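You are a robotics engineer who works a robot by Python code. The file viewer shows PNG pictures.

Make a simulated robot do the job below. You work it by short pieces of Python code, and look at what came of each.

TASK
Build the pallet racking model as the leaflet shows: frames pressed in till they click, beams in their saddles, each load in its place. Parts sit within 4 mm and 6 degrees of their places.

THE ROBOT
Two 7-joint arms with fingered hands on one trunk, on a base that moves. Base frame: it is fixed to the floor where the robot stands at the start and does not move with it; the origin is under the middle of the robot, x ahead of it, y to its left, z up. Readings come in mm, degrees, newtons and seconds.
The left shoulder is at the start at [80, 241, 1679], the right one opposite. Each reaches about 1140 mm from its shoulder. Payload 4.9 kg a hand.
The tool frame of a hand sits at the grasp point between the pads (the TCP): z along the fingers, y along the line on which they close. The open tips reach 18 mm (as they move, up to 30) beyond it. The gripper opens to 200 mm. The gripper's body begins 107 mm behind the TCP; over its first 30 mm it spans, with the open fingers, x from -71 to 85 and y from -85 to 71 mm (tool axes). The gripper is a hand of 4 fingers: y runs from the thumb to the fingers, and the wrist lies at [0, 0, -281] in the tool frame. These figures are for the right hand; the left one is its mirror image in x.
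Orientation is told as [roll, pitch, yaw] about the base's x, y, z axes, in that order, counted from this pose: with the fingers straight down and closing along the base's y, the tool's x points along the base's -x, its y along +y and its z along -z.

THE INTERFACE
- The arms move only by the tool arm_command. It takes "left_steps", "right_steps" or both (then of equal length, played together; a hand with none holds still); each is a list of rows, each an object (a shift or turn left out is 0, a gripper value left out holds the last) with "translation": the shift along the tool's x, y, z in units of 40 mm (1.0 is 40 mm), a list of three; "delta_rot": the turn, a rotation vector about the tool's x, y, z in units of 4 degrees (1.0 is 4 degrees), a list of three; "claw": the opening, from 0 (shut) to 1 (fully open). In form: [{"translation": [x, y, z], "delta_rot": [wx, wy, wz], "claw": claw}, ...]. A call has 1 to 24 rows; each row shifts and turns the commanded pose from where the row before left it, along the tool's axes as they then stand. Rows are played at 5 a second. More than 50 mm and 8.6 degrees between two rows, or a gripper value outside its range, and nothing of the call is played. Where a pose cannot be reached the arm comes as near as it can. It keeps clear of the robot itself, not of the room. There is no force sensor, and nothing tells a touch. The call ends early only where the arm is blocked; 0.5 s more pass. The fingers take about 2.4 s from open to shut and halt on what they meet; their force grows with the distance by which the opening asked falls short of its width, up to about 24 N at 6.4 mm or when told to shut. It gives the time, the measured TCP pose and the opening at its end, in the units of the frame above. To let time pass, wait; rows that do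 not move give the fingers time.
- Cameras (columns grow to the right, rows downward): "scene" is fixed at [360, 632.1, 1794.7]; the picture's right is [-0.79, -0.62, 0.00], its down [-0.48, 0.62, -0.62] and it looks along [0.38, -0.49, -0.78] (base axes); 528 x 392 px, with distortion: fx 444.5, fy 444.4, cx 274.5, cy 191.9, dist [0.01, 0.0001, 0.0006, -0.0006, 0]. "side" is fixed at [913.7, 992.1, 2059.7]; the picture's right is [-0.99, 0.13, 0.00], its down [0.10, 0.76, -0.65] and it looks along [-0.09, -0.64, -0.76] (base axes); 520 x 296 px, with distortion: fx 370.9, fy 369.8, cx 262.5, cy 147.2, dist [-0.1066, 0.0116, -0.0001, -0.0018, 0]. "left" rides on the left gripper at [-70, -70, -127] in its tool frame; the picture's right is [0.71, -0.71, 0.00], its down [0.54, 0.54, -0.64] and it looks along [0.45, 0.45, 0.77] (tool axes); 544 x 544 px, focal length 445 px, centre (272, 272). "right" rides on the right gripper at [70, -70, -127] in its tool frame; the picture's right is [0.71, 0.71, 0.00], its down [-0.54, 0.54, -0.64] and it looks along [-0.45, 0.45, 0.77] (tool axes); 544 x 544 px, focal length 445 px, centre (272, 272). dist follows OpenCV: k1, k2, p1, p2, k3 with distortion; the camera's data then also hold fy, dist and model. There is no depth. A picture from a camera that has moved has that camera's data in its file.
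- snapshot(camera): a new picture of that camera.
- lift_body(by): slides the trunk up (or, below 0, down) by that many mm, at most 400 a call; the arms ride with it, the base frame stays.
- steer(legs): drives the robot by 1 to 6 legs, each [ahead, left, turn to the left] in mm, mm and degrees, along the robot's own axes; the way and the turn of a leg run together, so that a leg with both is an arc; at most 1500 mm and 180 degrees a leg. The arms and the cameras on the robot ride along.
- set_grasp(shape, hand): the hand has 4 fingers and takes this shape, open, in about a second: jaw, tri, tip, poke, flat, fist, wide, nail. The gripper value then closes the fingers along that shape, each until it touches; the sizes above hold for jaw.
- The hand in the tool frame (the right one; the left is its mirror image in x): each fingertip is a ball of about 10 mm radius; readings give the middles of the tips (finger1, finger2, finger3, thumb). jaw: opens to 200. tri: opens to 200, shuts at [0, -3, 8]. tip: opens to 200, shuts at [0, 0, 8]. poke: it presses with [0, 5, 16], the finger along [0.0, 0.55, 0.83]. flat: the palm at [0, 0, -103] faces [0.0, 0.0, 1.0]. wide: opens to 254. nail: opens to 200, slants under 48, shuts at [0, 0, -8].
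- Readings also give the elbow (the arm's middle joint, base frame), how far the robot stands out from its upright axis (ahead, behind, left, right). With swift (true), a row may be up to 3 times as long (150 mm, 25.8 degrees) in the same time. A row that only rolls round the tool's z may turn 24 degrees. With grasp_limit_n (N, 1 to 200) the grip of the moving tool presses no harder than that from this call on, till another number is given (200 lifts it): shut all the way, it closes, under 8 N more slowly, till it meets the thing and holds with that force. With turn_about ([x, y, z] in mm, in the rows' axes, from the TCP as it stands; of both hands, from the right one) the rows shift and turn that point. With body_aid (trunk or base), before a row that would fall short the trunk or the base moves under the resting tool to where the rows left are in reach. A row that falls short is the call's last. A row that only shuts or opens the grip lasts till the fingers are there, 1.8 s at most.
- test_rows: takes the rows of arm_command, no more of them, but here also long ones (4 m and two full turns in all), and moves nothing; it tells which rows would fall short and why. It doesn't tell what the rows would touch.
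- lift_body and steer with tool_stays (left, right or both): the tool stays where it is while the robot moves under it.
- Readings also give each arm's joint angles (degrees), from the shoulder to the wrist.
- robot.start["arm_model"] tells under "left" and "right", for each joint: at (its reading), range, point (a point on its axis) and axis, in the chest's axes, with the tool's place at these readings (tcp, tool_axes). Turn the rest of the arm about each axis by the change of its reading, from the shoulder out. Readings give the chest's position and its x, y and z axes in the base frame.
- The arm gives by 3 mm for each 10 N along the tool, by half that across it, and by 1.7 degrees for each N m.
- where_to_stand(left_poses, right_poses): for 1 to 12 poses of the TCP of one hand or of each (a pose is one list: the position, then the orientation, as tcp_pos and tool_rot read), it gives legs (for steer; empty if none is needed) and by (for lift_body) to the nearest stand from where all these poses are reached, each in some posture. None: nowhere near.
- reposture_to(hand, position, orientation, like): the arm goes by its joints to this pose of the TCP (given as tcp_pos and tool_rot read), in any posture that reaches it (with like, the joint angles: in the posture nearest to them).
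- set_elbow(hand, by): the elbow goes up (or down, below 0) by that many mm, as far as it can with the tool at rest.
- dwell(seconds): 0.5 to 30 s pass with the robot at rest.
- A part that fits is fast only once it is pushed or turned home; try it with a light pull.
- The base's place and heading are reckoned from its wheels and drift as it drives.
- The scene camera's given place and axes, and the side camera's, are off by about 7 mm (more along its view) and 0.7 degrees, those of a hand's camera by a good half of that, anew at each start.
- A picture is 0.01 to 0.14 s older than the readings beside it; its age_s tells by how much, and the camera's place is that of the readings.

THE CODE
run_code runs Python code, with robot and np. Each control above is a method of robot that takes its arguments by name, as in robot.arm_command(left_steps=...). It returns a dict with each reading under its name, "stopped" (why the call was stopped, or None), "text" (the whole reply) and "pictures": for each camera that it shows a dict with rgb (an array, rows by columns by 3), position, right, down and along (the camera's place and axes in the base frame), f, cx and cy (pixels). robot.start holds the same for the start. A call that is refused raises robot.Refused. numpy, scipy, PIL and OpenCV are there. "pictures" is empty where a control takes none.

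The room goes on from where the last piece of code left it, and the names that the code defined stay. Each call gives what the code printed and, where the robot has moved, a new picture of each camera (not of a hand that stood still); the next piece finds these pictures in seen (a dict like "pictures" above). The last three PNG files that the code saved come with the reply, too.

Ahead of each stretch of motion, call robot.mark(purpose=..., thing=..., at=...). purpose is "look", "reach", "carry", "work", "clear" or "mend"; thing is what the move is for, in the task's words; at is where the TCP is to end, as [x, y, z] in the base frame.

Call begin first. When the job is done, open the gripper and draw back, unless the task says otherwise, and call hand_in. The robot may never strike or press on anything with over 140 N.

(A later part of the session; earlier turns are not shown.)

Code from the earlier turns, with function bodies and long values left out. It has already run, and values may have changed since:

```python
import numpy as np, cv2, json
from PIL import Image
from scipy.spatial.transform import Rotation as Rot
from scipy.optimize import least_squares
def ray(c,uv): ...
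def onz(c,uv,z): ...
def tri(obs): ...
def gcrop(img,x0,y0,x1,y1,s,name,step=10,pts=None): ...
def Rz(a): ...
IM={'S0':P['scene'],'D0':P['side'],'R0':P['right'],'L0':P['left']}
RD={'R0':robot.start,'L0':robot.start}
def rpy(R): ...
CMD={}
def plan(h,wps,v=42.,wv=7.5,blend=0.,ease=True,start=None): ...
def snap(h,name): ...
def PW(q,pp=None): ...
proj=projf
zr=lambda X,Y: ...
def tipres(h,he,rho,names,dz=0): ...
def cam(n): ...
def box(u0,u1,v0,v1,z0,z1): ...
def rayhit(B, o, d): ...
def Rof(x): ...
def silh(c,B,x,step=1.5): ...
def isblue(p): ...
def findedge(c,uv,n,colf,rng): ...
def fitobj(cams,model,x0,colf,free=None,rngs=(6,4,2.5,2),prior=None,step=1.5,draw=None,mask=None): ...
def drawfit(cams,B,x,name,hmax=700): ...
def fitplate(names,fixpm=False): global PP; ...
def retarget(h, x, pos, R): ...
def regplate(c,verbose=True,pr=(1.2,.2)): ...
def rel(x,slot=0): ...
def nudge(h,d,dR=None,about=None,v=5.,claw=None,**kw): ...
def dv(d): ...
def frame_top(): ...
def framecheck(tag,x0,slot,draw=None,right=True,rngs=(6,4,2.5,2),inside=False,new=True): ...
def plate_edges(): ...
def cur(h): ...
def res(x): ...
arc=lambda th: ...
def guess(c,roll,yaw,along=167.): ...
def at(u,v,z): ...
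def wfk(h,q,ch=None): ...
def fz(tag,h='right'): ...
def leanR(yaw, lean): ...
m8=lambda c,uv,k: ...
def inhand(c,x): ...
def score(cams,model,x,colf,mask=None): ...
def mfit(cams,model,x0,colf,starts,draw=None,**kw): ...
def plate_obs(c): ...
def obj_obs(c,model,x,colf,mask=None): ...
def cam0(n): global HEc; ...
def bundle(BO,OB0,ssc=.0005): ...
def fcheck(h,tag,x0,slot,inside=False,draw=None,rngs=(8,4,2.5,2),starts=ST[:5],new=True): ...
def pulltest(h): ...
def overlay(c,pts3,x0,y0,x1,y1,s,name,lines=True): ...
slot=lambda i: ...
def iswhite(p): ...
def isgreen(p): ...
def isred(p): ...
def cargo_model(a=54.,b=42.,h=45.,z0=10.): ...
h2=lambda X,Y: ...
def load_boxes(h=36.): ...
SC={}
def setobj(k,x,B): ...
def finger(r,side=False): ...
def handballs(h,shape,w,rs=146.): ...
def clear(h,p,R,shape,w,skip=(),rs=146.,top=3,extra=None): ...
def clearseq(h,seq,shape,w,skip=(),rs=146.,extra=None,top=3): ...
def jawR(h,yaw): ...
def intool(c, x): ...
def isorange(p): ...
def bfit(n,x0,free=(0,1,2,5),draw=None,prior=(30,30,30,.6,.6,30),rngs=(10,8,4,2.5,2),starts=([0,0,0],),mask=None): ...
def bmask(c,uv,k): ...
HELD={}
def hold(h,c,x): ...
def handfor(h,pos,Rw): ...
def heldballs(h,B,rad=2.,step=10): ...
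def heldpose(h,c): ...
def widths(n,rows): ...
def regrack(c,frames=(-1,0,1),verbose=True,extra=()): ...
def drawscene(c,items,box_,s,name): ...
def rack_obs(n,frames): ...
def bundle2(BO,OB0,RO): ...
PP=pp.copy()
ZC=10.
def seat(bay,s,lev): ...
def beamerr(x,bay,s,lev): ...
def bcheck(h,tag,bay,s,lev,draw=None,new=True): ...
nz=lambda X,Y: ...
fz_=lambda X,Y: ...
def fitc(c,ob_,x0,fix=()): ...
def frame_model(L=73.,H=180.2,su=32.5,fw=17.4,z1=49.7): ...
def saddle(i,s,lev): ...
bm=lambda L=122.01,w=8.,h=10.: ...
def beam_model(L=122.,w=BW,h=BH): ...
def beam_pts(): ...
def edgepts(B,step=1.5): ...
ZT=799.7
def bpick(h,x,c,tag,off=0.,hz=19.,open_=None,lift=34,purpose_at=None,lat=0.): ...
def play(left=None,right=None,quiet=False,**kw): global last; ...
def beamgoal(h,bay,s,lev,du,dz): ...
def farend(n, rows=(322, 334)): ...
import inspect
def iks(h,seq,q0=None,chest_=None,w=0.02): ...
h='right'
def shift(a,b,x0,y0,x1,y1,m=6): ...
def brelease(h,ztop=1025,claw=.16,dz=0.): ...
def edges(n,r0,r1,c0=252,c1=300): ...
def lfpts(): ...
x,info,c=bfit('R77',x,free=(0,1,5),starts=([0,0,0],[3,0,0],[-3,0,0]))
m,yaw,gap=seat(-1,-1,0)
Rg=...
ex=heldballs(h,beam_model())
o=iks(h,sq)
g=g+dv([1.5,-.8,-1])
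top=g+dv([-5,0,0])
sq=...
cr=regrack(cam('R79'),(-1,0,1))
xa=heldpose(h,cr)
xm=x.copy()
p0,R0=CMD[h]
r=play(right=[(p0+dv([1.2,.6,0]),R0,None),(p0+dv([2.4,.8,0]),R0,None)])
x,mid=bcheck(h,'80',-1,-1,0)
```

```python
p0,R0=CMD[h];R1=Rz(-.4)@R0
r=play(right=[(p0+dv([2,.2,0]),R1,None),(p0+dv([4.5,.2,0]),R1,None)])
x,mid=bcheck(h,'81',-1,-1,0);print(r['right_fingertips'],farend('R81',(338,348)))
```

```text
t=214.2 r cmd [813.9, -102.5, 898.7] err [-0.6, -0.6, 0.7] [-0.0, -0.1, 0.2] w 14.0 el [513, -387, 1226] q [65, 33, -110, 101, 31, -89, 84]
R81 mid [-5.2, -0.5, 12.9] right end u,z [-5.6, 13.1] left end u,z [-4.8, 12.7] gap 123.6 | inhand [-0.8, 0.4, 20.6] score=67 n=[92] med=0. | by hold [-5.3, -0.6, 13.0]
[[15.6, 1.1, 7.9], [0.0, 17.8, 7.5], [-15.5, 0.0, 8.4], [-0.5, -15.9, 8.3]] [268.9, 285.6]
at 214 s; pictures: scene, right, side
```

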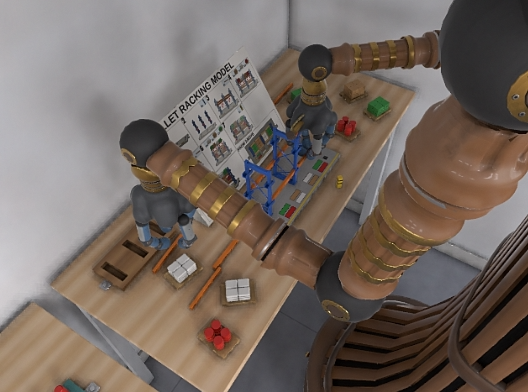

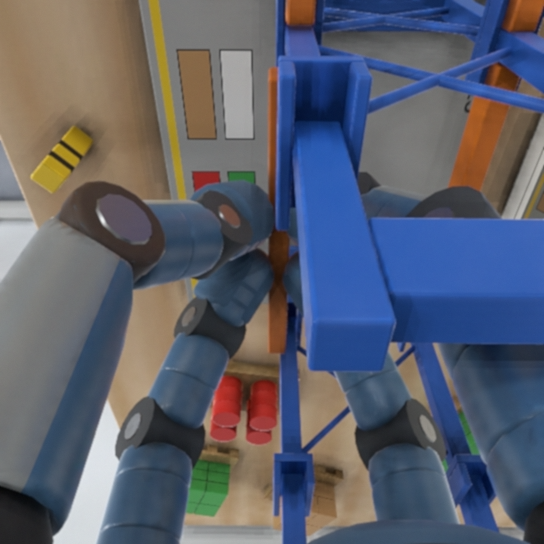

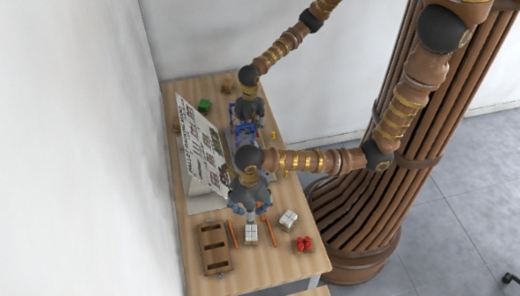

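```python
p0,R0=CMD[h];R1=Rz(.2)@R0
r=play(right=[(p0+dv([3,.2,-.8]),R1,None),(p0+dv([5.2,.3,-2.8]),R1,None)])
x,mid=bcheck(h,'82',-1,-1,0);print(r['right_fingertips'])
if abs(mid[0])<1.3:
    p0,R0=CMD[h];du=-mid[0]*.8;n_=mid[2]-1.0
    r=play(right=[(p0+dv([du,0,-n_*f]),R0,None) for f in(.25,.6,1)])
    x,mid=bcheck(h,'83',-1,-1,0);print(r['right_fingertips'])
```

```text
t=215.1 r cmd [819.1, -101.6, 895.9] err [-0.7, -0.3, -0.4] [-0.1, -0.2, 0.0] w 14.0 el [514, -380, 1228] q [64, 33, -108, 100, 31, -88, 84]
R82 mid [0.2, -0.2, 9.9] right end u,z [0.3, 10.0] left end u,z [0.1, 9.8] gap 123.6 | inhand [-0.7, 0.4, 20.5] score=0 n=[0] med=0.00 | by hold [0.2, -0.2, 9.9]
[[15.6, 1.1, 7.9], [-0.4, 16.9, 7.0], [-15.5, 0.0, 8.4], [-0.5, -15.9, 8.3]]
 t=215.9 r cmd [818.9, -101.6, 887.0] err [0.3, -0.7, -0.0] [-0.1, -0.2, 0.0] w 14.0 el [514, -381, 1226] q [64, 33, -109, 98, 31, -87, 84]
R83 mid [0.1, -0.5, 1.1] right end u,z [0.1, 1.2] left end u,z [-0.0, 1.0] gap 123.6 | inhand [-0.7, 0.4, 20.5] score=0 n=[0] med=0.00 | by hold [0.1, -0.5, 1.1]
[[15.6, 1.1, 7.9], [-0.4, 16.9, 7.0], [-15.5, 0.0, 8.4], [-0.5, -15.9, 8.3]]
at 216 s; pictures: scene, right, side
```

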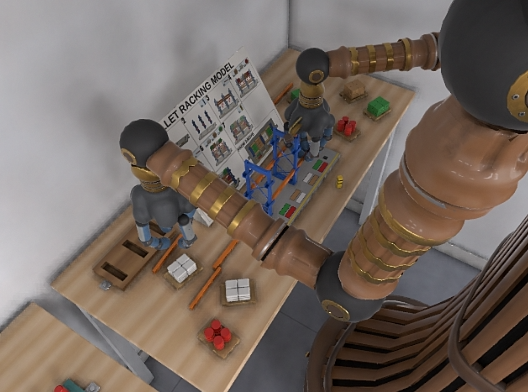

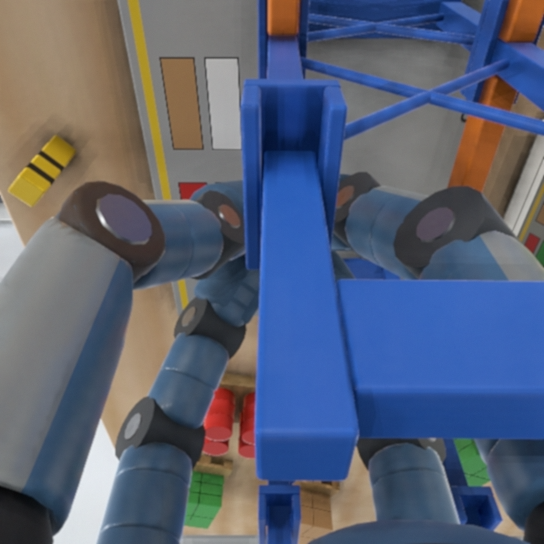

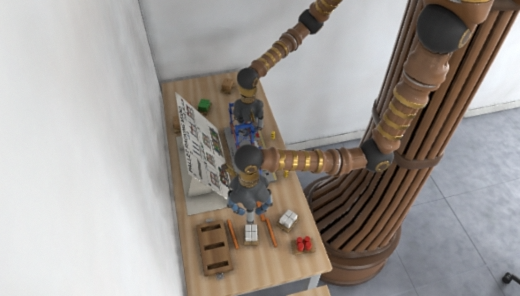

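```python
r=brelease(h,1020,dz=-.7)
snap(h,'R84');cr=regrack(cam('R84'))
m,yaw,gap=seat(-1,-1,0);xb=np.r_[m,0,0,yaw];setobj('beamRF0',xb,beam_model())
x,info,_=bfit(cr,xb,free=(0,1,5),rngs=(3,2,2));print(beamerr(x,-1,-1,0)[0],info)
drawscene(cr,[(xb,beam_model()),SC['beamRR0']],(230,0,430,240),4.5,'/tmp/a.png')
```

```text
t=217.5 r cmd [818.9, -101.6, 886.3] err [-0.8, 0.6, 0.6] [-0.1, -0.2, 0.0] w 31.0 el [513, -381, 1225] q [64, 32, -109, 98, 30, -87, 84]
 t=219.3 r cmd [818.9, -101.6, 1020.0] err [1.1, -0.1, 0.4] [-0.0, -0.3, 0.0] w 31.0 el [534, -403, 1245] q [62, 36, -101, 114, 36, -103, 88]
  rack [154, 453, 144] [-1.32, -0.88, 1.16, 0.15, -0.05, -0.04] [0.19, 0.51, 0.32]
mid [-0.7, 0.5, 0.0] right end u,z [-0.8, 0.0] left end u,z [-0.6, 0.0] gap 123.6 score=92 n=[160] med=0.57px sig=[0.04, 0.1, 0.0, 0.0, 0.0, 0.08]
at 219 s; pictures: scene, right, side, a.png
```

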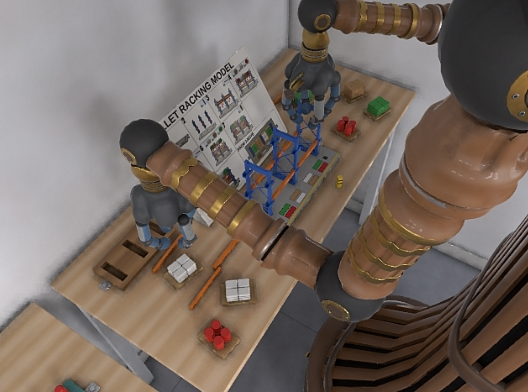

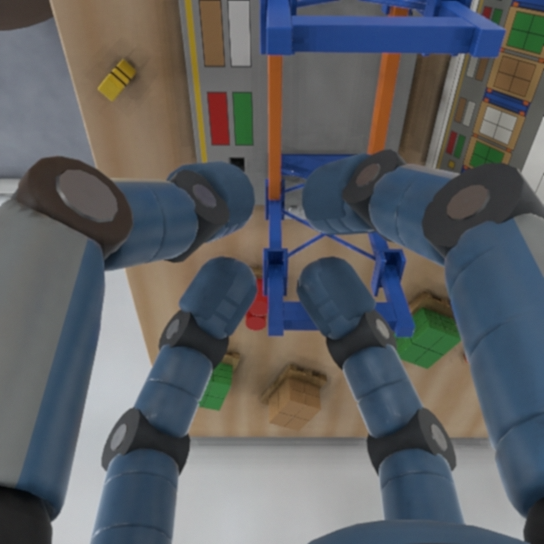

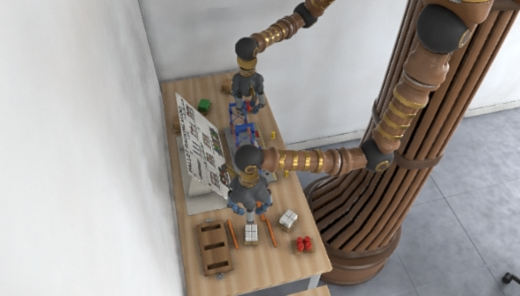

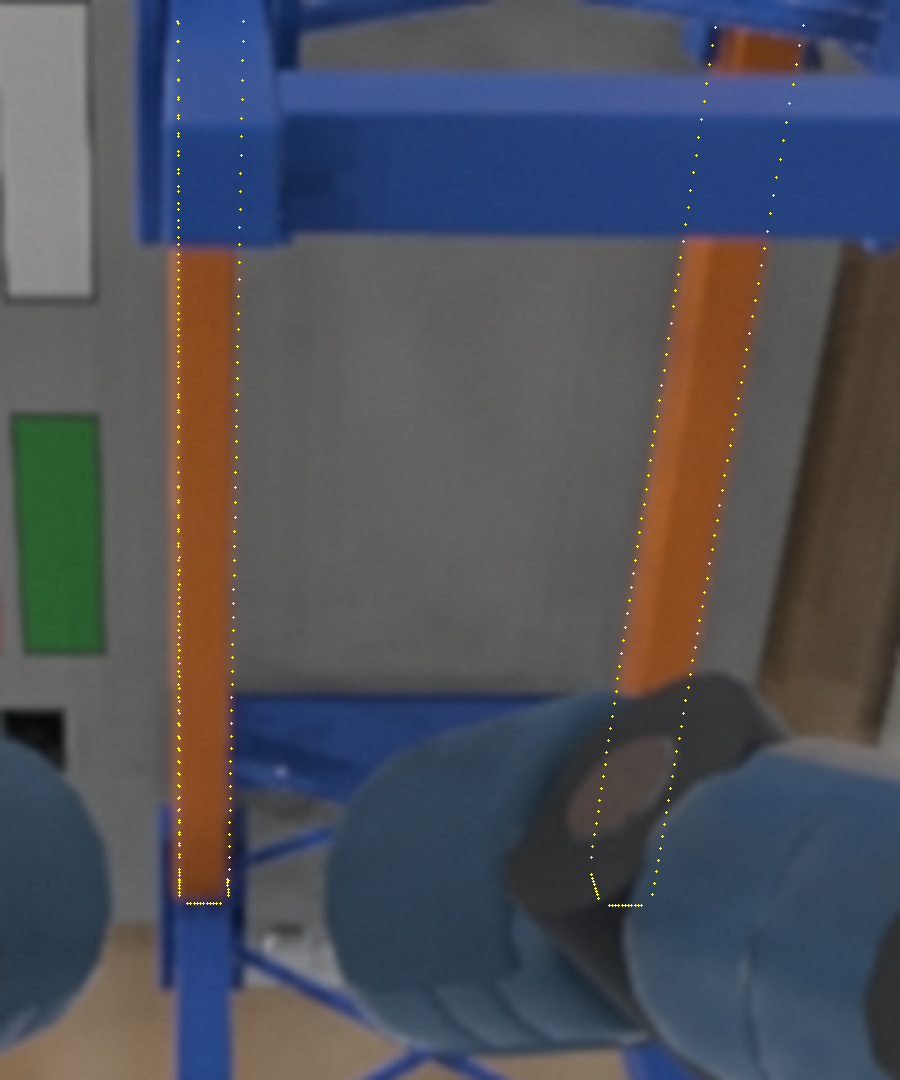

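```python
def cropof(n,xy,z=815,r=70,s=4):
    c_=cam(n);u_,v_=proj(c_,np.array([[xy[0],xy[1],z]]))[0];x0=int(np.clip(u_-r,0,544-2*r));y0=int(np.clip(v_-r,0,544-2*r))
    I=cv2.resize(c_['rgb'][y0:y0+2*r,x0:x0+2*r],None,fx=s,fy=s,interpolation=cv2.INTER_CUBIC).copy()
    for x in range((x0//20+1)*20,x0+2*r,20): X=int((x-x0+.5)*s);cv2.line(I,(X,0),(X,8),(255,255,0),1);cv2.putText(I,str(x),(X-12,20),0,.38,(255,255,0),1)
    for y in range((y0//20+1)*20,y0+2*r,20): Y=int((y-y0+.5)*s);cv2.line(I,(0,Y),(8,Y),(255,255,0),1);cv2.putText(I,str(y),(10,Y+4),0,.38,(255,255,0),1)
    cv2.putText(I,n,(30,I.shape[0]-10),0,.6,(0,255,255),1);return I
Image.fromarray(np.vstack([np.hstack([cropof('L76',(864,358),r=75),cropof('R25',(815,-310),r=75)]),np.hstack([cropof('R67',(890,-475),r=75),cropof('R25',(890,-475),r=75)])])).save('/tmp/a.png')
print([k for k in IM if k[0]=='L'],[k for k in IM if k[0]=='R'])
```

```text
['L0', 'L1', 'L2', 'L3', 'L4', 'L5', 'L6', 'L6b', 'L7', 'L8', 'L9', 'L10', 'L11', 'L12', 'L25', 'L26', 'L27', 'L28', 'L29', 'L30', 'L31', 'L32', 'L33', 'L34', 'L35', 'L36', 'L37', 'L38', 'L40', 'L41', 'L42', 'L43', 'L44', 'L45', 'L46', 'L47', 'L48', 'L49', 'L50', 'L51', 'L52', 'L53', 'L54', 'L55', 'L56', 'L57', 'L58', 'L59', 'L76'] ['R0', 'R1', 'R2', 'R3', 'R4', 'R6', 'R7', 'R8', 'R9', 'R10', 'R11', 'R12', 'R13', 'R14', 'R15', 'R16', 'R17', 'R18', 'R19', 'R20', 'R21', 'R22', 'R23', 'R24', 'R25', 'R35', 'R59', 'R60', 'R61', 'R62', 'R63', 'R64', 'R65', 'R66', 'R67', 'R68', 'R69', 'R70', 'R71', 'R72', 'R73', 'R74', 'R75', 'R76', 'R77', 'R78', 'R79', 'R80', 'R81', 'R82', 'R83', 'R84']
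at 219 s; pictures: a.png
```

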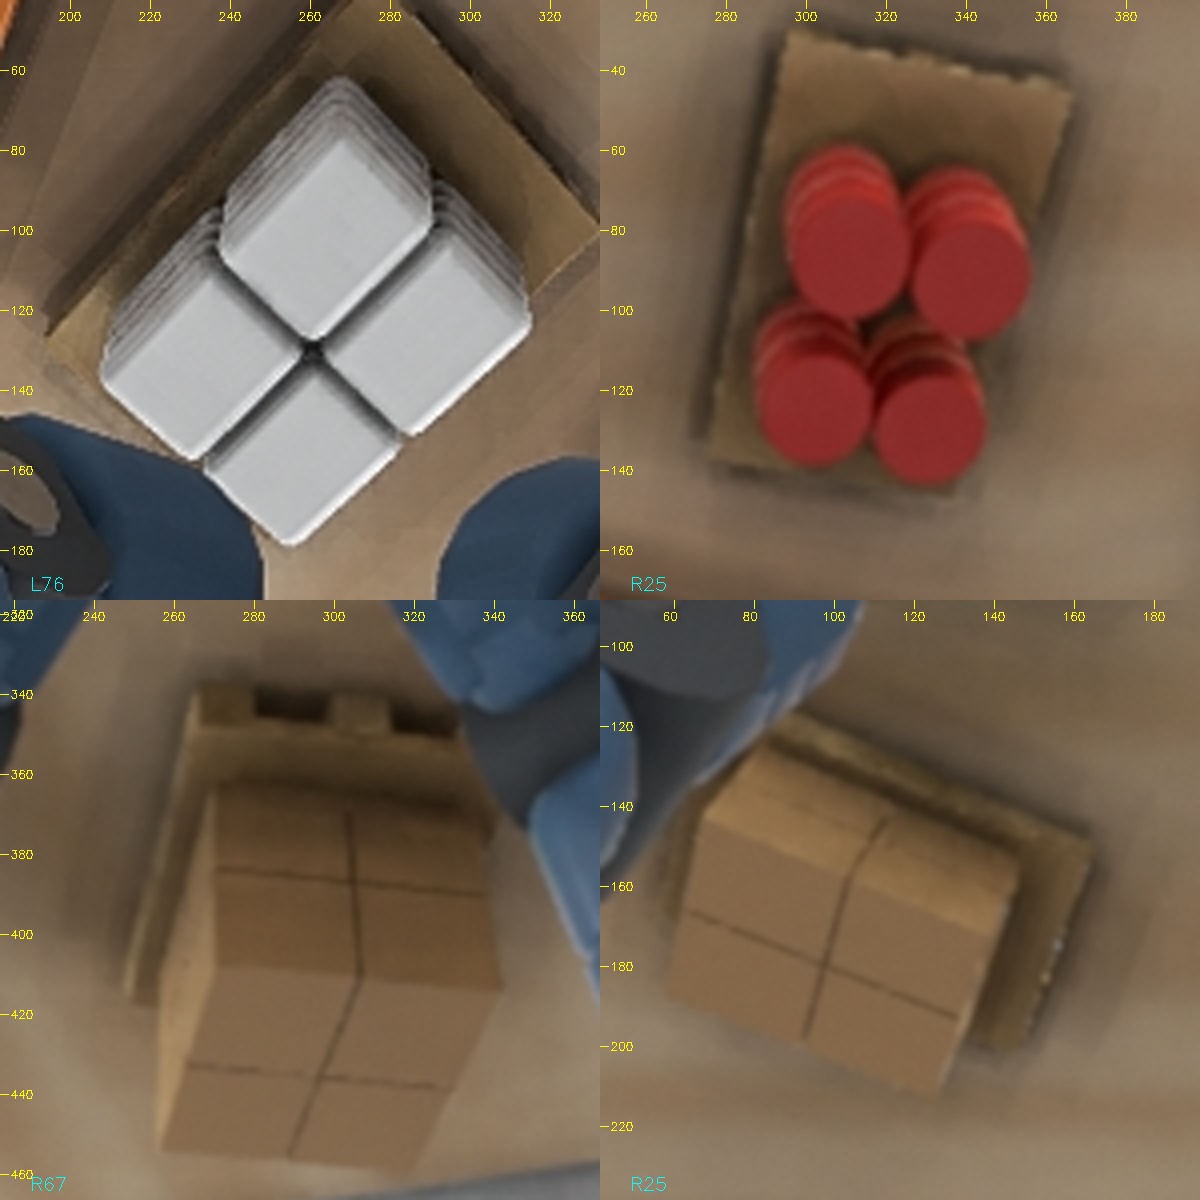

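```python
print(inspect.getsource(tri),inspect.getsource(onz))
c1,c2=cam('R67'),cam('R25')
prs=[((296,436),(97.5,180)),((269.5,408),(142,169.5)),((342,413.5),(126.5,212)),((256.5,454),(67,144.5)),((318,459),(58,188))]
for a,b in prs: print(tri([(c1,a),(c2,b)]) if False else None,end='')
def tri2(obs):
    A=np.zeros((3,3));b=np.zeros(3);L=[]
    for c_,uv in obs:
        o,d=ray(c_,np.array([uv],float));d=d[0]/np.linalg.norm(d[0]);o=np.array(o).reshape(-1)[:3];M=np.eye(3)-np.outer(d,d);A+=M;b+=M@o;L.append((M,o))
    p=np.linalg.solve(A,b);return p,max(np.linalg.norm(M@(p-o)) for M,o in L)
P=[]
for a,b in prs:
    p,e=tri2([(c1,a),(c2,b)]);P.append(p);print(p.round(1),round(e,1))
P=np.array(P);print(np.linalg.norm(P[1]-P[2]),np.linalg.norm(P[3]-P[4]),np.linalg.norm(P[1]-P[3]),np.linalg.norm(P[2]-P[4]),np.degrees(np.arctan2(*(P[1]+P[2]-P[3]-P[4])[[1,0]])))
Image.fromarray(np.vstack([np.hstack([cropof('R79',(815,-310),r=50,s=6),cropof('R81',(815,-310),r=50,s=6)]),np.hstack([cropof('L59',(864,358),r=50,s=6),cropof('L58',(718,318),r=50,s=6)])])).save('/tmp/a.png')
```

```text
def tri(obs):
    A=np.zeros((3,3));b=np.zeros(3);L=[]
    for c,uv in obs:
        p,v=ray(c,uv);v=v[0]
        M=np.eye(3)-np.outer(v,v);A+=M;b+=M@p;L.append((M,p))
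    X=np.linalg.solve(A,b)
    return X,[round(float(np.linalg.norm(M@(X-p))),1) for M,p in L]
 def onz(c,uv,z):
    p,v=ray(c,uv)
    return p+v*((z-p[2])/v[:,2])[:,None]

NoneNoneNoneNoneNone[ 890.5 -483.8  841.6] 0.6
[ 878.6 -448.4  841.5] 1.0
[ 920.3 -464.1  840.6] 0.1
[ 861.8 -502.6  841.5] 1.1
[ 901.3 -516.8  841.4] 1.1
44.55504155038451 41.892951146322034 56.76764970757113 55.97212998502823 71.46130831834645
at 219 s; pictures: a.png
```

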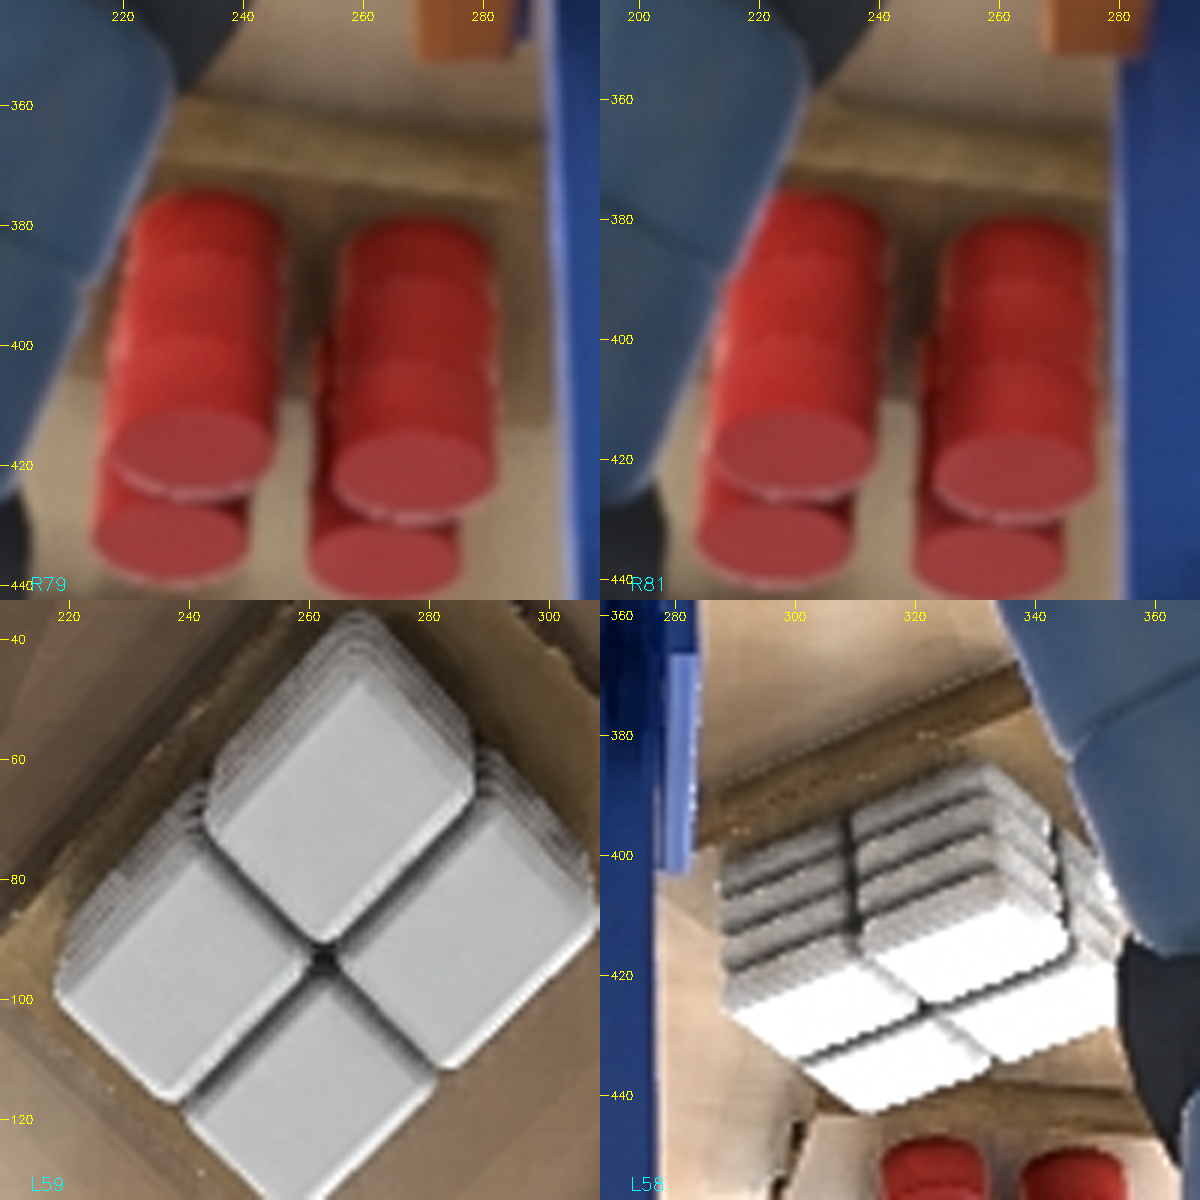

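```python
c1,c2=cam('R79'),cam('R25')
prs=[((231.5,418),(341,92.5)),((268.5,421.5),(331,129.5)),((228,432),(311,87)),((263.5,435.5),(302.5,124.5))]
P=[]
for a,b in prs:
    p,e=tri2([(c1,a),(c2,b)]);P.append(p);print(p.round(1),round(e,1))
P=np.array(P);print(P.mean(0),np.linalg.norm(P[0]-P[1]),np.linalg.norm(P[2]-P[3]),np.linalg.norm(P[0]-P[2]),np.linalg.norm(P[1]-P[3]),np.degrees(np.arctan2(*(P[1]+P[3]-P[0]-P[2])[[1,0]])))
print('drum dia',27*((P[0]-c1['position'])@c1['along'])/445)
print('pallet r2',onz(c2,np.array([[296,30.5],[366,46],[276,137.5],[337,145]]),ZT+8).round(1))
print(tri2([(cam('L59'),(262.5,93.5)),(cam('L76'),(260.5,130.3))]))
for z in(834,838,841.5): print(z,onz(cam('L59'),np.array([[262.5,93.5]]),z).round(1),onz(cam('L76'),np.array([[260.5,130.3]]),z).round(1),onz(cam('L58'),np.array([[321.5,425.5]]),z).round(1))
```

```text
[ 801.1 -303.3  841.5] 0.4
[ 828.9 -304.8  841.1] 0.6
[ 800.  -324.9  840.6] 0.3
[ 827.8 -326.6  840.4] 0.5
[ 814.44384402 -314.89517271  840.90625687] 27.837222996100383 27.821987935729567 21.719895868822316 21.79782126005725 -3.263369035270966
drum dia 20.10388292525166
pallet r2 [[ 772.1 -338.4  807.7]
 [ 776.3 -285.8  807.7]
 [ 853.6 -343.   807.7]
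 [ 854.3 -290.9  807.7]]
(array([860.39541739, 358.984635  , 827.11989025]), np.float64(0.5096198941581572))
834 [[861.3 356.8 834. ]] [[862.5 357.  834. ]] [[716.4 318.4 834. ]]
838 [[862.1 355.8 838. ]] [[863.5 355.6 838. ]] [[718.  311.8 838. ]]
841.5 [[862.8 354.8 841.5]] [[864.3 354.5 841.5]] [[719.5 306.1 841.5]]
at 219 s; pictures: none, as the robot has not moved
```

```python
setobj('b1',[890.5,-483.3,ZT,0,0,71.5],load_boxes(42));setobj('r2',[814.4,-314.9,ZT,0,0,-3.3],load_boxes(42))
print(frame_top(),ZC)
def lpose(v,zb,zc,lean,yawflip=0,u=0):
    R=leanR(PP[3]+180*yawflip,lean*(-1 if yawflip else 1));c_=PW(np.array([[u,v,zb+zc]]))[0];return c_-R@[0,0,ZC],R
for h_,v in(('left',36.8),('left',94.9)):
  for zc in(27,34):
    for lean in(-20,-15,-10,-5,0,5,10,15,20):
        p,R=lpose(v,64,zc,lean)
        print(h_,v,zc,lean,[[(d,k[-2:],n) for d,k,n in clear(h_,p,R,'tip',56,rs=rs,top=2)] for rs in(146,115)])
```

```text
[[[-36.5  -8.7  -0.5]
  [ 36.5   8.7   0. ]]

 [[-36.5  -4.    0. ]
  [-28.5   4.  180.2]]

 [[ 28.5  -4.    0. ]
  [ 36.5   4.  180.2]]

 [[-28.5  -4.  162.4]
  [ 28.5   4.  176.2]]

 [[-39.5 -14.   49.7]
  [-25.5  14.   52.7]]

 [[-39.5 -14.   52.7]
  [-37.4  14.   59.9]]

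 [[-27.6 -14.   52.7]
  [-25.5  14.   59.9]]

 [[-39.5 -14.  129.7]
  [-25.5  14.  132.7]]

 [[-39.5 -14.  132.7]
  [-37.4  14.  139.9]]

 [[-27.6 -14.  132.7]
  [-25.5  14.  139.9]]

 [[ 25.5 -14.   49.7]
  [ 39.5  14.   52.7]]

 [[ 25.5 -14.   52.7]
  [ 27.6  14.   59.9]]

 [[ 37.4 -14.   52.7]
  [ 39.5  14.   59.9]]

 [[ 25.5 -14.  129.7]
  [ 39.5  14.  132.7]]

 [[ 25.5 -14.  132.7]
  [ 27.6  14.  139.9]]

 [[ 37.4 -14.  132.7]
  [ 39.5  14.  139.9]]] 10.0
left 36.8 27 -20 [[(-3.2, 'e1', 'f[1, 0]1'), (8.5, 'e0', 'f[0, 1]1')], [(-8.2, 'e1', 'f[1, 0]1'), (8.5, 'e0', 'f[0, 1]1')]]
left 36.8 27 -15 [[(-6.5, 'e1', 'f[1, 0]1'), (9.9, 'e0', 'f[0, 1]1')], [(-6.9, 'e1', 'f[1, 0]1'), (9.9, 'e0', 'f[0, 1]1')]]
left 36.8 27 -10 [[(-8.0, 'e1', 'f[1, 0]1'), (11.7, 'e0', 'f[0, 1]1')], [(-7.7, 'e1', 'f[1, 0]1'), (11.7, 'e0', 'f[0, 1]1')]]
left 36.8 27 -5 [[(-11.1, 'e1', 'f[1, 0]0'), (13.5, 'e0', 'f[0, 1]1')], [(-7.9, 'e1', 'f[1, 0]1'), (13.5, 'e0', 'f[0, 1]1')]]
left 36.8 27 0 [[(-10.3, 'e1', 'f[1, 0]0'), (15.3, 'e0', 'f[0, 1]1')], [(-9.3, 'e1', 'f[1, 0]0'), (15.3, 'e0', 'f[0, 1]1')]]
left 36.8 27 5 [[(-10.4, 'e1', 'f[1, 0]0'), (17.1, '-1', 'f[-1, 0]2')], [(-11.8, 'e1', 'f[1, 0]0'), (17.2, 'e0', 'f[0, 1]1')]]
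left 36.8 27 10 [[(-10.6, 'e1', 'f[1, 0]0'), (18.6, '-1', 'f[-1, 0]2')], [(-13.9, 'e1', 'f[1, 0]0'), (15.7, 'e0', 'f[-1, 0]0')]]
left 36.8 27 15 [[(-7.9, 'e1', 'f[1, 0]0'), (19.5, 'F0', 'f[0, -1]2')], [(-15.2, 'e1', 'f[1, 0]0'), (12.5, 'e0', 'f[-1, 0]0')]]
left 36.8 27 20 [[(-6.3, 'e1', 'f[1, 0]0'), (19.4, 'F0', 'f[0, -1]2')], [(-9.8, 'e1', 'f[1, 0]0'), (10.1, 'e0', 'f[-1, 0]0')]]
left 36.8 34 -20 [[(1.8, 'e1', 'f[1, 0]1'), (6.3, 'e0', 'f[0, 1]1')], [(-12.4, 'e1', 'f[1, 0]1'), (6.3, 'e0', 'f[0, 1]1')]]
left 36.8 34 -15 [[(-0.7, 'e1', 'f[1, 0]1'), (7.7, 'e0', 'f[0, 1]1')], [(-11.9, 'e1', 'f[1, 0]1'), (7.7, 'e0', 'f[0, 1]1')]]
left 36.8 34 -10 [[(-3.7, 'e1', 'f[1, 0]1'), (9.4, 'e0', 'f[0, 1]1')], [(-10.2, 'e1', 'f[1, 0]1'), (9.4, 'e0', 'f[0, 1]1')]]
left 36.8 34 -5 [[(-5.3, 'e1', 'f[1, 0]0'), (11.3, 'e0', 'f[0, 1]1')], [(-10.4, 'e1', 'f[1, 0]1'), (11.3, 'e0', 'f[0, 1]1')]]
left 36.8 34 0 [[(-6.7, 'e1', 'f[1, 0]0'), (13.2, 'e0', 'f[0, 1]1')], [(-13.7, 'e1', 'f[1, 0]0'), (13.2, 'e0', 'f[0, 1]1')]]
left 36.8 34 5 [[(-6.3, 'e1', 'f[1, 0]0'), (15.3, 'e0', 'f[0, 1]1')], [(-12.5, 'e1', 'f[1, 0]0'), (15.3, 'e0', 'f[0, 1]1')]]
left 36.8 34 10 [[(-7.0, 'e1', 'f[1, 0]0'), (17.4, 'e0', 'f[0, 1]1')], [(-15.9, 'e1', 'f[1, 0]0'), (17.4, 'e0', 'f[0, 1]1')]]
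left 36.8 34 15 [[(-5.1, 'e1', 'f[1, 0]0'), (19.1, '-1', 'f[-1, 0]2')], [(-13.5, 'e1', 'f[1, 0]0'), (17.2, 'e0', 'f[-1, 0]0')]]
left 36.8 34 20 [[(-3.4, 'e1', 'f[1, 0]0'), (21.6, 'e0', 'f[0, 1]2')], [(-9.0, 'e1', 'f[1, 0]0'), (14.8, 'e0', 'f[-1, 0]0')]]
left 94.9 27 -20 [[(-6.1, 'e0', 'f[-1, 0]0'), (17.8, 'F0', 'f[-1, 0]2')], [(-9.5, 'e0', 'f[-1, 0]0'), (9.7, 'e1', 'f[1, 0]0')]]
left 94.9 27 -15 [[(-7.9, 'e0', 'f[-1, 0]0'), (19.5, 'F0', 'f[0, -1]2')], [(-15.1, 'e0', 'f[-1, 0]0'), (12.1, 'e1', 'f[1, 0]0')]]
left 94.9 27 -10 [[(-10.1, 'e0', 'f[-1, 0]0'), (19.4, 'e1', 'f[0, 1]1')], [(-13.8, 'e0', 'f[-1, 0]0'), (15.3, 'e1', 'f[1, 0]0')]]
left 94.9 27 -5 [[(-10.5, 'e0', 'f[-1, 0]0'), (17.4, 'e1', 'f[0, 1]1')], [(-12.4, 'e0', 'f[-1, 0]0'), (17.4, 'e1', 'f[0, 1]1')]]
left 94.9 27 0 [[(-9.7, 'e0', 'f[-1, 0]0'), (15.4, 'e1', 'f[0, 1]1')], [(-9.3, 'e0', 'f[-1, 0]0'), (15.4, 'e1', 'f[0, 1]1')]]
left 94.9 27 5 [[(-11.0, 'e0', 'f[-1, 0]0'), (13.7, 'e1', 'f[0, 1]1')], [(-8.4, 'e0', 'f[-1, 0]1'), (13.7, 'e1', 'f[0, 1]1')]]
left 94.9 27 10 [[(-7.4, 'e0', 'f[-1, 0]1'), (11.7, 'e1', 'f[0, 1]1')], [(-7.9, 'e0', 'f[-1, 0]1'), (11.7, 'e1', 'f[0, 1]1')]]
left 94.9 27 15 [[(-6.2, 'e0', 'f[-1, 0]1'), (10.0, 'e1', 'f[0, 1]1')], [(-7.0, 'e0', 'f[-1, 0]1'), (10.0, 'e1', 'f[0, 1]1')]]
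left 94.9 27 20 [[(-2.7, 'e0', 'f[-1, 0]1'), (8.6, 'e1', 'f[0, 1]1')], [(-8.8, 'e0', 'f[-1, 0]1'), (8.6, 'e1', 'f[0, 1]1')]]
left 94.9 34 -20 [[(-3.3, 'e0', 'f[-1, 0]0'), (18.5, 'F0', 'f[-1, 0]2')], [(-8.7, 'e0', 'f[-1, 0]0'), (14.5, 'e1', 'f[1, 0]0')]]
left 94.9 34 -15 [[(-4.7, 'e0', 'f[-1, 0]0'), (19.5, 'e1', 'f[0, 1]1')], [(-13.6, 'e0', 'f[-1, 0]0'), (16.9, 'e1', 'f[1, 0]0')]]
left 94.9 34 -10 [[(-6.7, 'e0', 'f[-1, 0]0'), (17.4, 'e1', 'f[0, 1]1')], [(-15.9, 'e0', 'f[-1, 0]0'), (17.4, 'e1', 'f[0, 1]1')]]
left 94.9 34 -5 [[(-6.0, 'e0', 'f[-1, 0]0'), (15.3, 'e1', 'f[0, 1]1')], [(-12.9, 'e0', 'f[-1, 0]0'), (15.3, 'e1', 'f[0, 1]1')]]
left 94.9 34 0 [[(-6.4, 'e0', 'f[-1, 0]0'), (13.2, 'e1', 'f[0, 1]1')], [(-13.6, 'e0', 'f[-1, 0]0'), (13.2, 'e1', 'f[0, 1]1')]]
left 94.9 34 5 [[(-4.7, 'e0', 'f[-1, 0]0'), (11.3, 'e1', 'f[0, 1]1')], [(-10.3, 'e0', 'f[-1, 0]1'), (11.3, 'e1', 'f[0, 1]1')]]
left 94.9 34 10 [[(-3.3, 'e0', 'f[-1, 0]1'), (9.5, 'e1', 'f[0, 1]1')], [(-10.7, 'e0', 'f[-1, 0]1'), (9.5, 'e1', 'f[0, 1]1')]]
left 94.9 34 15 [[(-0.2, 'e0', 'f[-1, 0]1'), (7.8, 'e1', 'f[0, 1]1')], [(-11.9, 'e0', 'f[-1, 0]1'), (7.8, 'e1', 'f[0, 1]1')]]
left 94.9 34 20 [[(2.2, 'e0', 'f[-1, 0]1'), (6.4, 'e1', 'f[0, 1]1')], [(-12.3, 'e0', 'f[-1, 0]1'), (6.4, 'e1', 'f[0, 1]1')]]
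at 219 s; pictures: none, as the robot has not moved
```

```python
def drawhand(n,name,shape=None,s=2,box_=(0,0,544,544)):
    c_=cam(n);hh={'L':'left','R':'right'}[n[0]];rd=RD[n];tips=np.array(rd[hh+'_fingertips'])
    Hb,nm=handballs(hh,shape or rd[hh+'_shape'],abs(tips[1,1])*2-20,abs(tips[2,0]))
    x0,y0,x1,y1=box_;I=cv2.resize(c_['rgb'][y0:y1,x0:x1],None,fx=s,fy=s,interpolation=cv2.INTER_CUBIC).copy()
    W=c_['tp']+Hb[:,:3]@c_['tR'].T;d=(W-c_['position'])@c_['along']
    for w_,r_,dd,k in zip(W,Hb[:,3],d,nm):
        if dd>45 and k[0]=='f':
            uv=(proj(c_,w_[None])[0]-[x0,y0]+.5)*s-.5;cv2.circle(I,tuple(np.round(uv).astype(int)),int(445*r_/dd*s),(255,255,0),1)
    Image.fromarray(I).save(name);print(n,rd[hh+'_shape'],tips.tolist())
for n in IM:
    hh={'L':'left','R':'right'}.get(n[0])
    if hh and RD.get(n,{}).get(hh+'_shape')=='tip': print(n,RD[n][hh+'_grip_width'],RD[n][hh+'_fingertips'][2],end=' | ')
print()
drawhand('R25','/tmp/a.png')
```

```text
R12 99.7 [-146.3, 0.1, -12.8] | R13 67.7 [-137.9, 0.2, -6.3] | R14 66.5 [-131.7, -0.1, -2.2] | R15 68.1 [-123.2, 0.1, 1.6] | R16 68.1 [-123.2, 0.1, 1.6] | R17 68.1 [-123.2, 0.1, 1.6] | R18 68.1 [-123.2, 0.1, 1.6] | R19 68.1 [-123.2, 0.1, 1.6] | R20 68.7 [-123.2, 0.1, 1.6] | R21 68.6 [-115.0, 0.2, 6.1] | R22 70.2 [-115.0, 0.2, 6.1] | R23 66.7 [-126.3, 0.7, 0.7] | R24 67.4 [-134.7, -0.2, -5.2] | R25 147.3 [-143.1, 0.2, -10.0] | L26 86.1 [145.9, -0.2, -13.1] | L27 70.2 [134.9, 0.4, -5.2] | L28 70.2 [116.4, -0.4, 6.3] | L29 70.2 [116.4, -0.4, 6.3] | L30 69.7 [114.8, 0.4, 6.3] | L31 69.9 [130.6, -0.1, -2.7] | L32 99.8 [146.1, -0.3, -13.1] | L33 69.5 [116.3, 0.2, 5.7] | L34 69.4 [115.1, -0.6, 6.2] | L35 69.6 [115.1, -0.6, 6.2] | R35 147.3 [-143.1, 0.2, -10.0] | L36 69.6 [115.1, -0.6, 6.2] | L37 70.8 [116.5, 0.4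, 6.2] | L38 69.3 [130.0, -0.3, -1.0] | 
R25 tip [[144.0, 0.0, -11.6], [0.2, 83.4, 8.3], [-143.1, 0.2, -10.0], [-0.5, -84.3, 8.5]]
at 219 s; pictures: a.png
```

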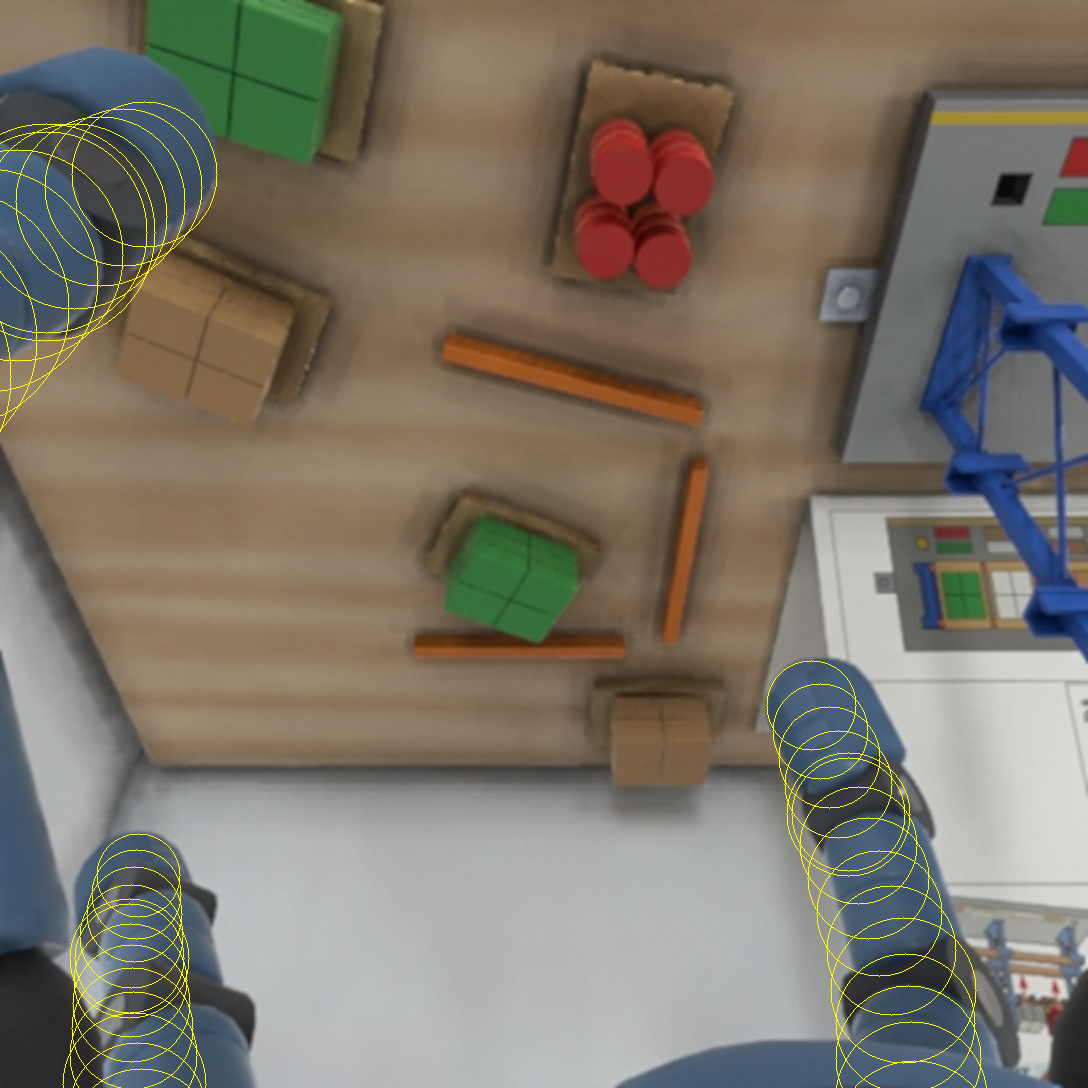

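```python
def toolray(n,uv):
    c_=cam(n);o,d=ray(c_,np.array([uv],float));return c_['tR'].T@(o-c_['tp']),c_['tR'].T@d[0]
def onax(n,uv,ax,val=0.):
    o,d=toolray(n,uv);return (o+d*(val-o[ax])/d[ax]).round(1)
gcrop(IM['R25']['rgb'],20,400,150,544,7,'/tmp/a.png')
gcrop(IM['R12']['rgb'],0,0,544,544,2,'/tmp/b.png',step=40)
print(RD['R12']['right_fingertips'])
```

```text
[[146.0, 0.3, -12.9], [-0.5, 60.2, 7.8], [-146.3, 0.1, -12.8], [0.2, -59.7, 8.0]]
at 219 s; pictures: a.png, b.png
```

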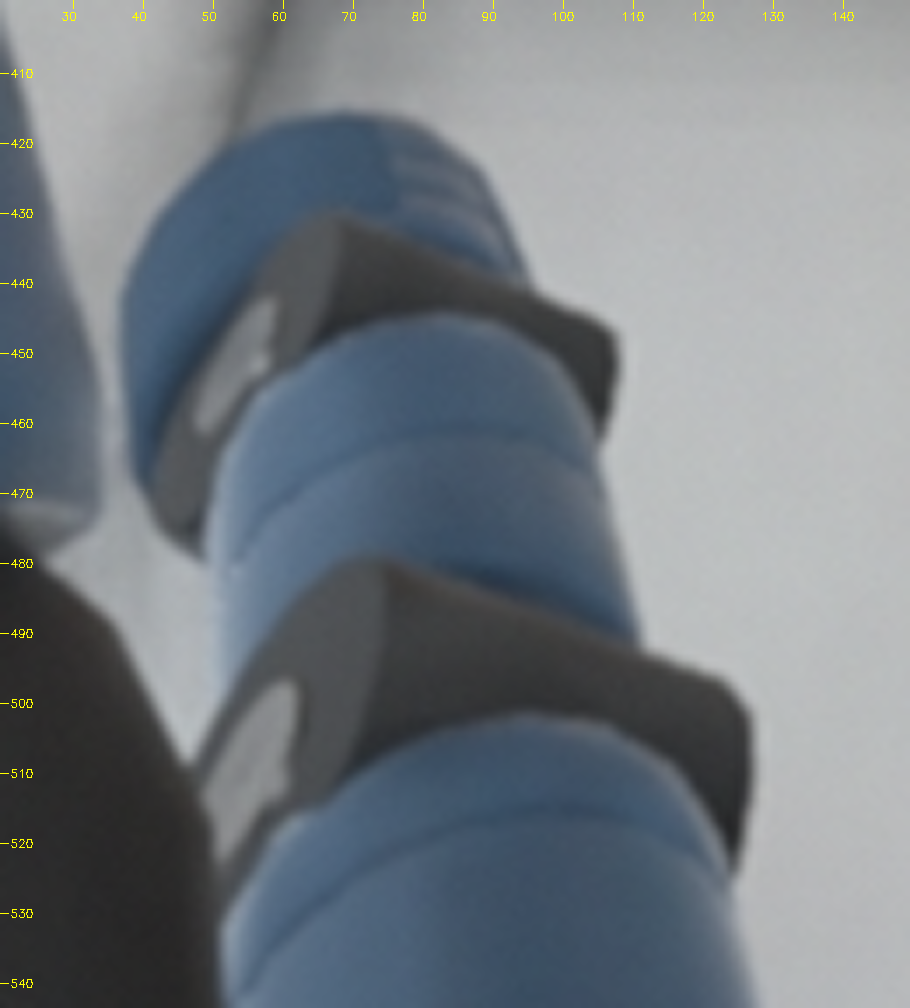

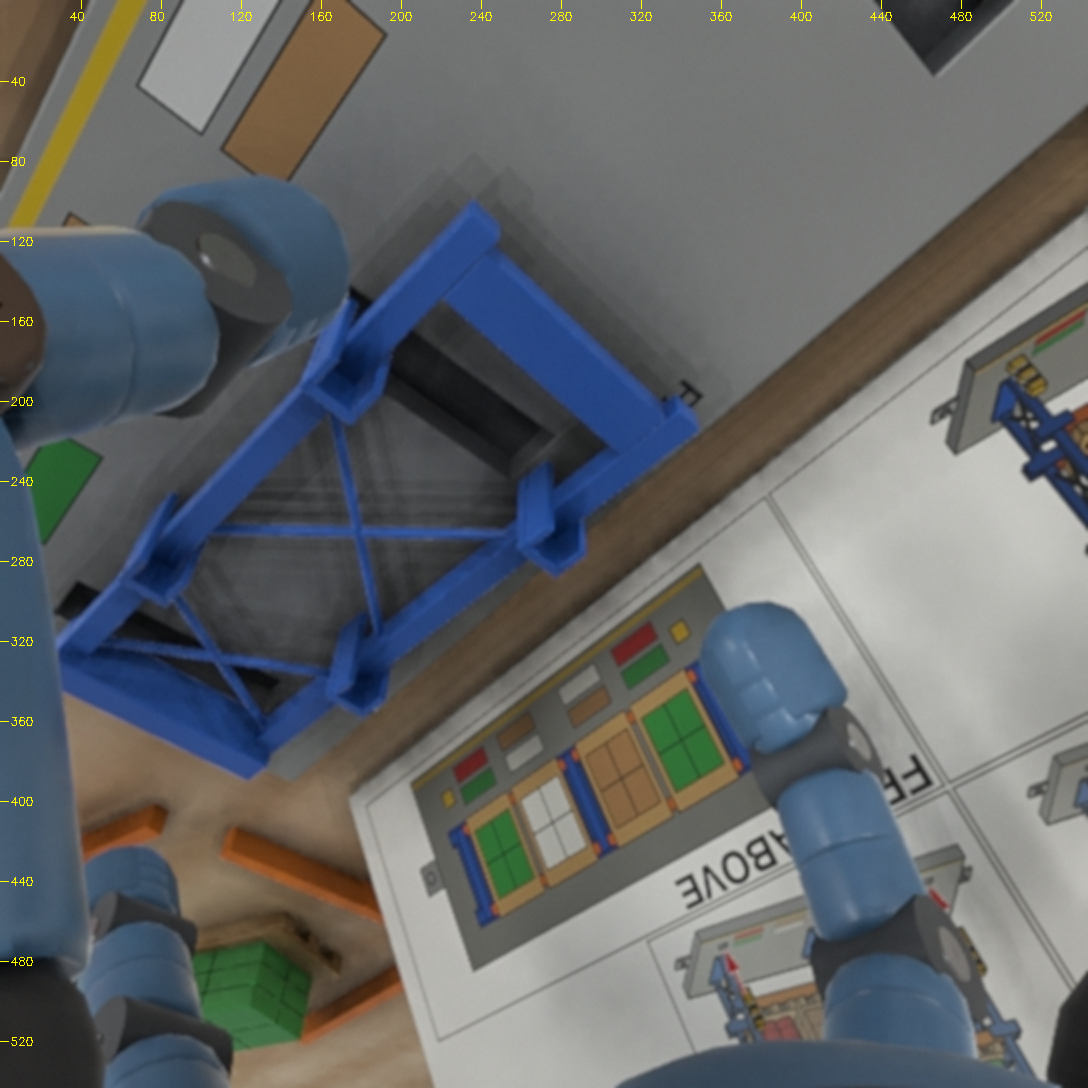

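```python
def projtool(n,q):
    c_=cam(n);return proj(c_,c_['tp']+np.array(q,float).reshape(-1,3)@c_['tR'].T)
for nm_,a,b,c3_,d3 in(('PIP',(73,187),(115,437),(485,187),(436,437)),('DIP',(193,186),(170,331),(381,163),(384,329))):
    f=lambda y:(projtool('R59',[[y[2],-y[0],y[1]],[-y[0],-y[2],y[1]],[y[0],-y[2],y[1]],[y[2],y[0],y[1]]])-np.array([a,b,c3_,d3])).ravel()
    s_=least_squares(f,[50,-40,13]);print(nm_,s_.x.round(1),s_.fun.round(1),RD['R59']['right_fingertips'][1],finger(29.5).round(1).tolist())
    hw=s_.x[2]
    print('  side R25',onax('R25',(55.5,510) if nm_=='PIP' else (53,451.5),1,-hw))
    print('  pinch R25',onax('R25',(494,500) if nm_=='PIP' else (459,400),0,hw),' R12',onax('R12',(476,475) if nm_=='PIP' else (430,372),0,hw))
```

```text
PIP [ 68.9 -43.5   9.5] [ 1.5  0.4  2.1 -0.1  1.6 -0.3  2.1 -0.2] [0.1, 30.2, 8.2] [[58.0, -118.0], [63.5, -47.8], [44.4, -15.8], [29.5, 7.5]]
  side R25 [-101.5   -9.5  -58.3]
  pinch R25 [  9.5  99.5 -55.5]  R12 [  9.5  90.9 -49.4]
DIP [47.2 -9.1  9.8] [ -7.8 -12.6   1.2   0.9  -9.9  10.1  -1.3   2.7] [0.1, 30.2, 8.2] [[58.0, -118.0], [63.5, -47.8], [44.4, -15.8], [29.5, 7.5]]
  side R25 [-127.    -9.8  -27.3]
  pinch R25 [  9.8 100.4 -14.2]  R12 [  9.8  79.4 -10.7]
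at 219 s; pictures: none, as the robot has not moved
```

```python
ims=[]
for n in('R13','R14','R15','R16','R17','R18'):
    I=IM[n]['rgb'].copy();cv2.putText(I,n+' '+str(np.round(RD[n]['right_tcp_pos']).astype(int).tolist())+str(np.round(RD[n]['right_tool_rot']).astype(int).tolist()),(5,535),0,.6,(255,255,0),2);ims.append(cv2.resize(I,(400,400),interpolation=cv2.INTER_AREA))
Image.fromarray(np.vstack([np.hstack(ims[:3]),np.hstack(ims[3:])])).save('/tmp/a.png')
```

```text
at 219 s; pictures: a.png
```

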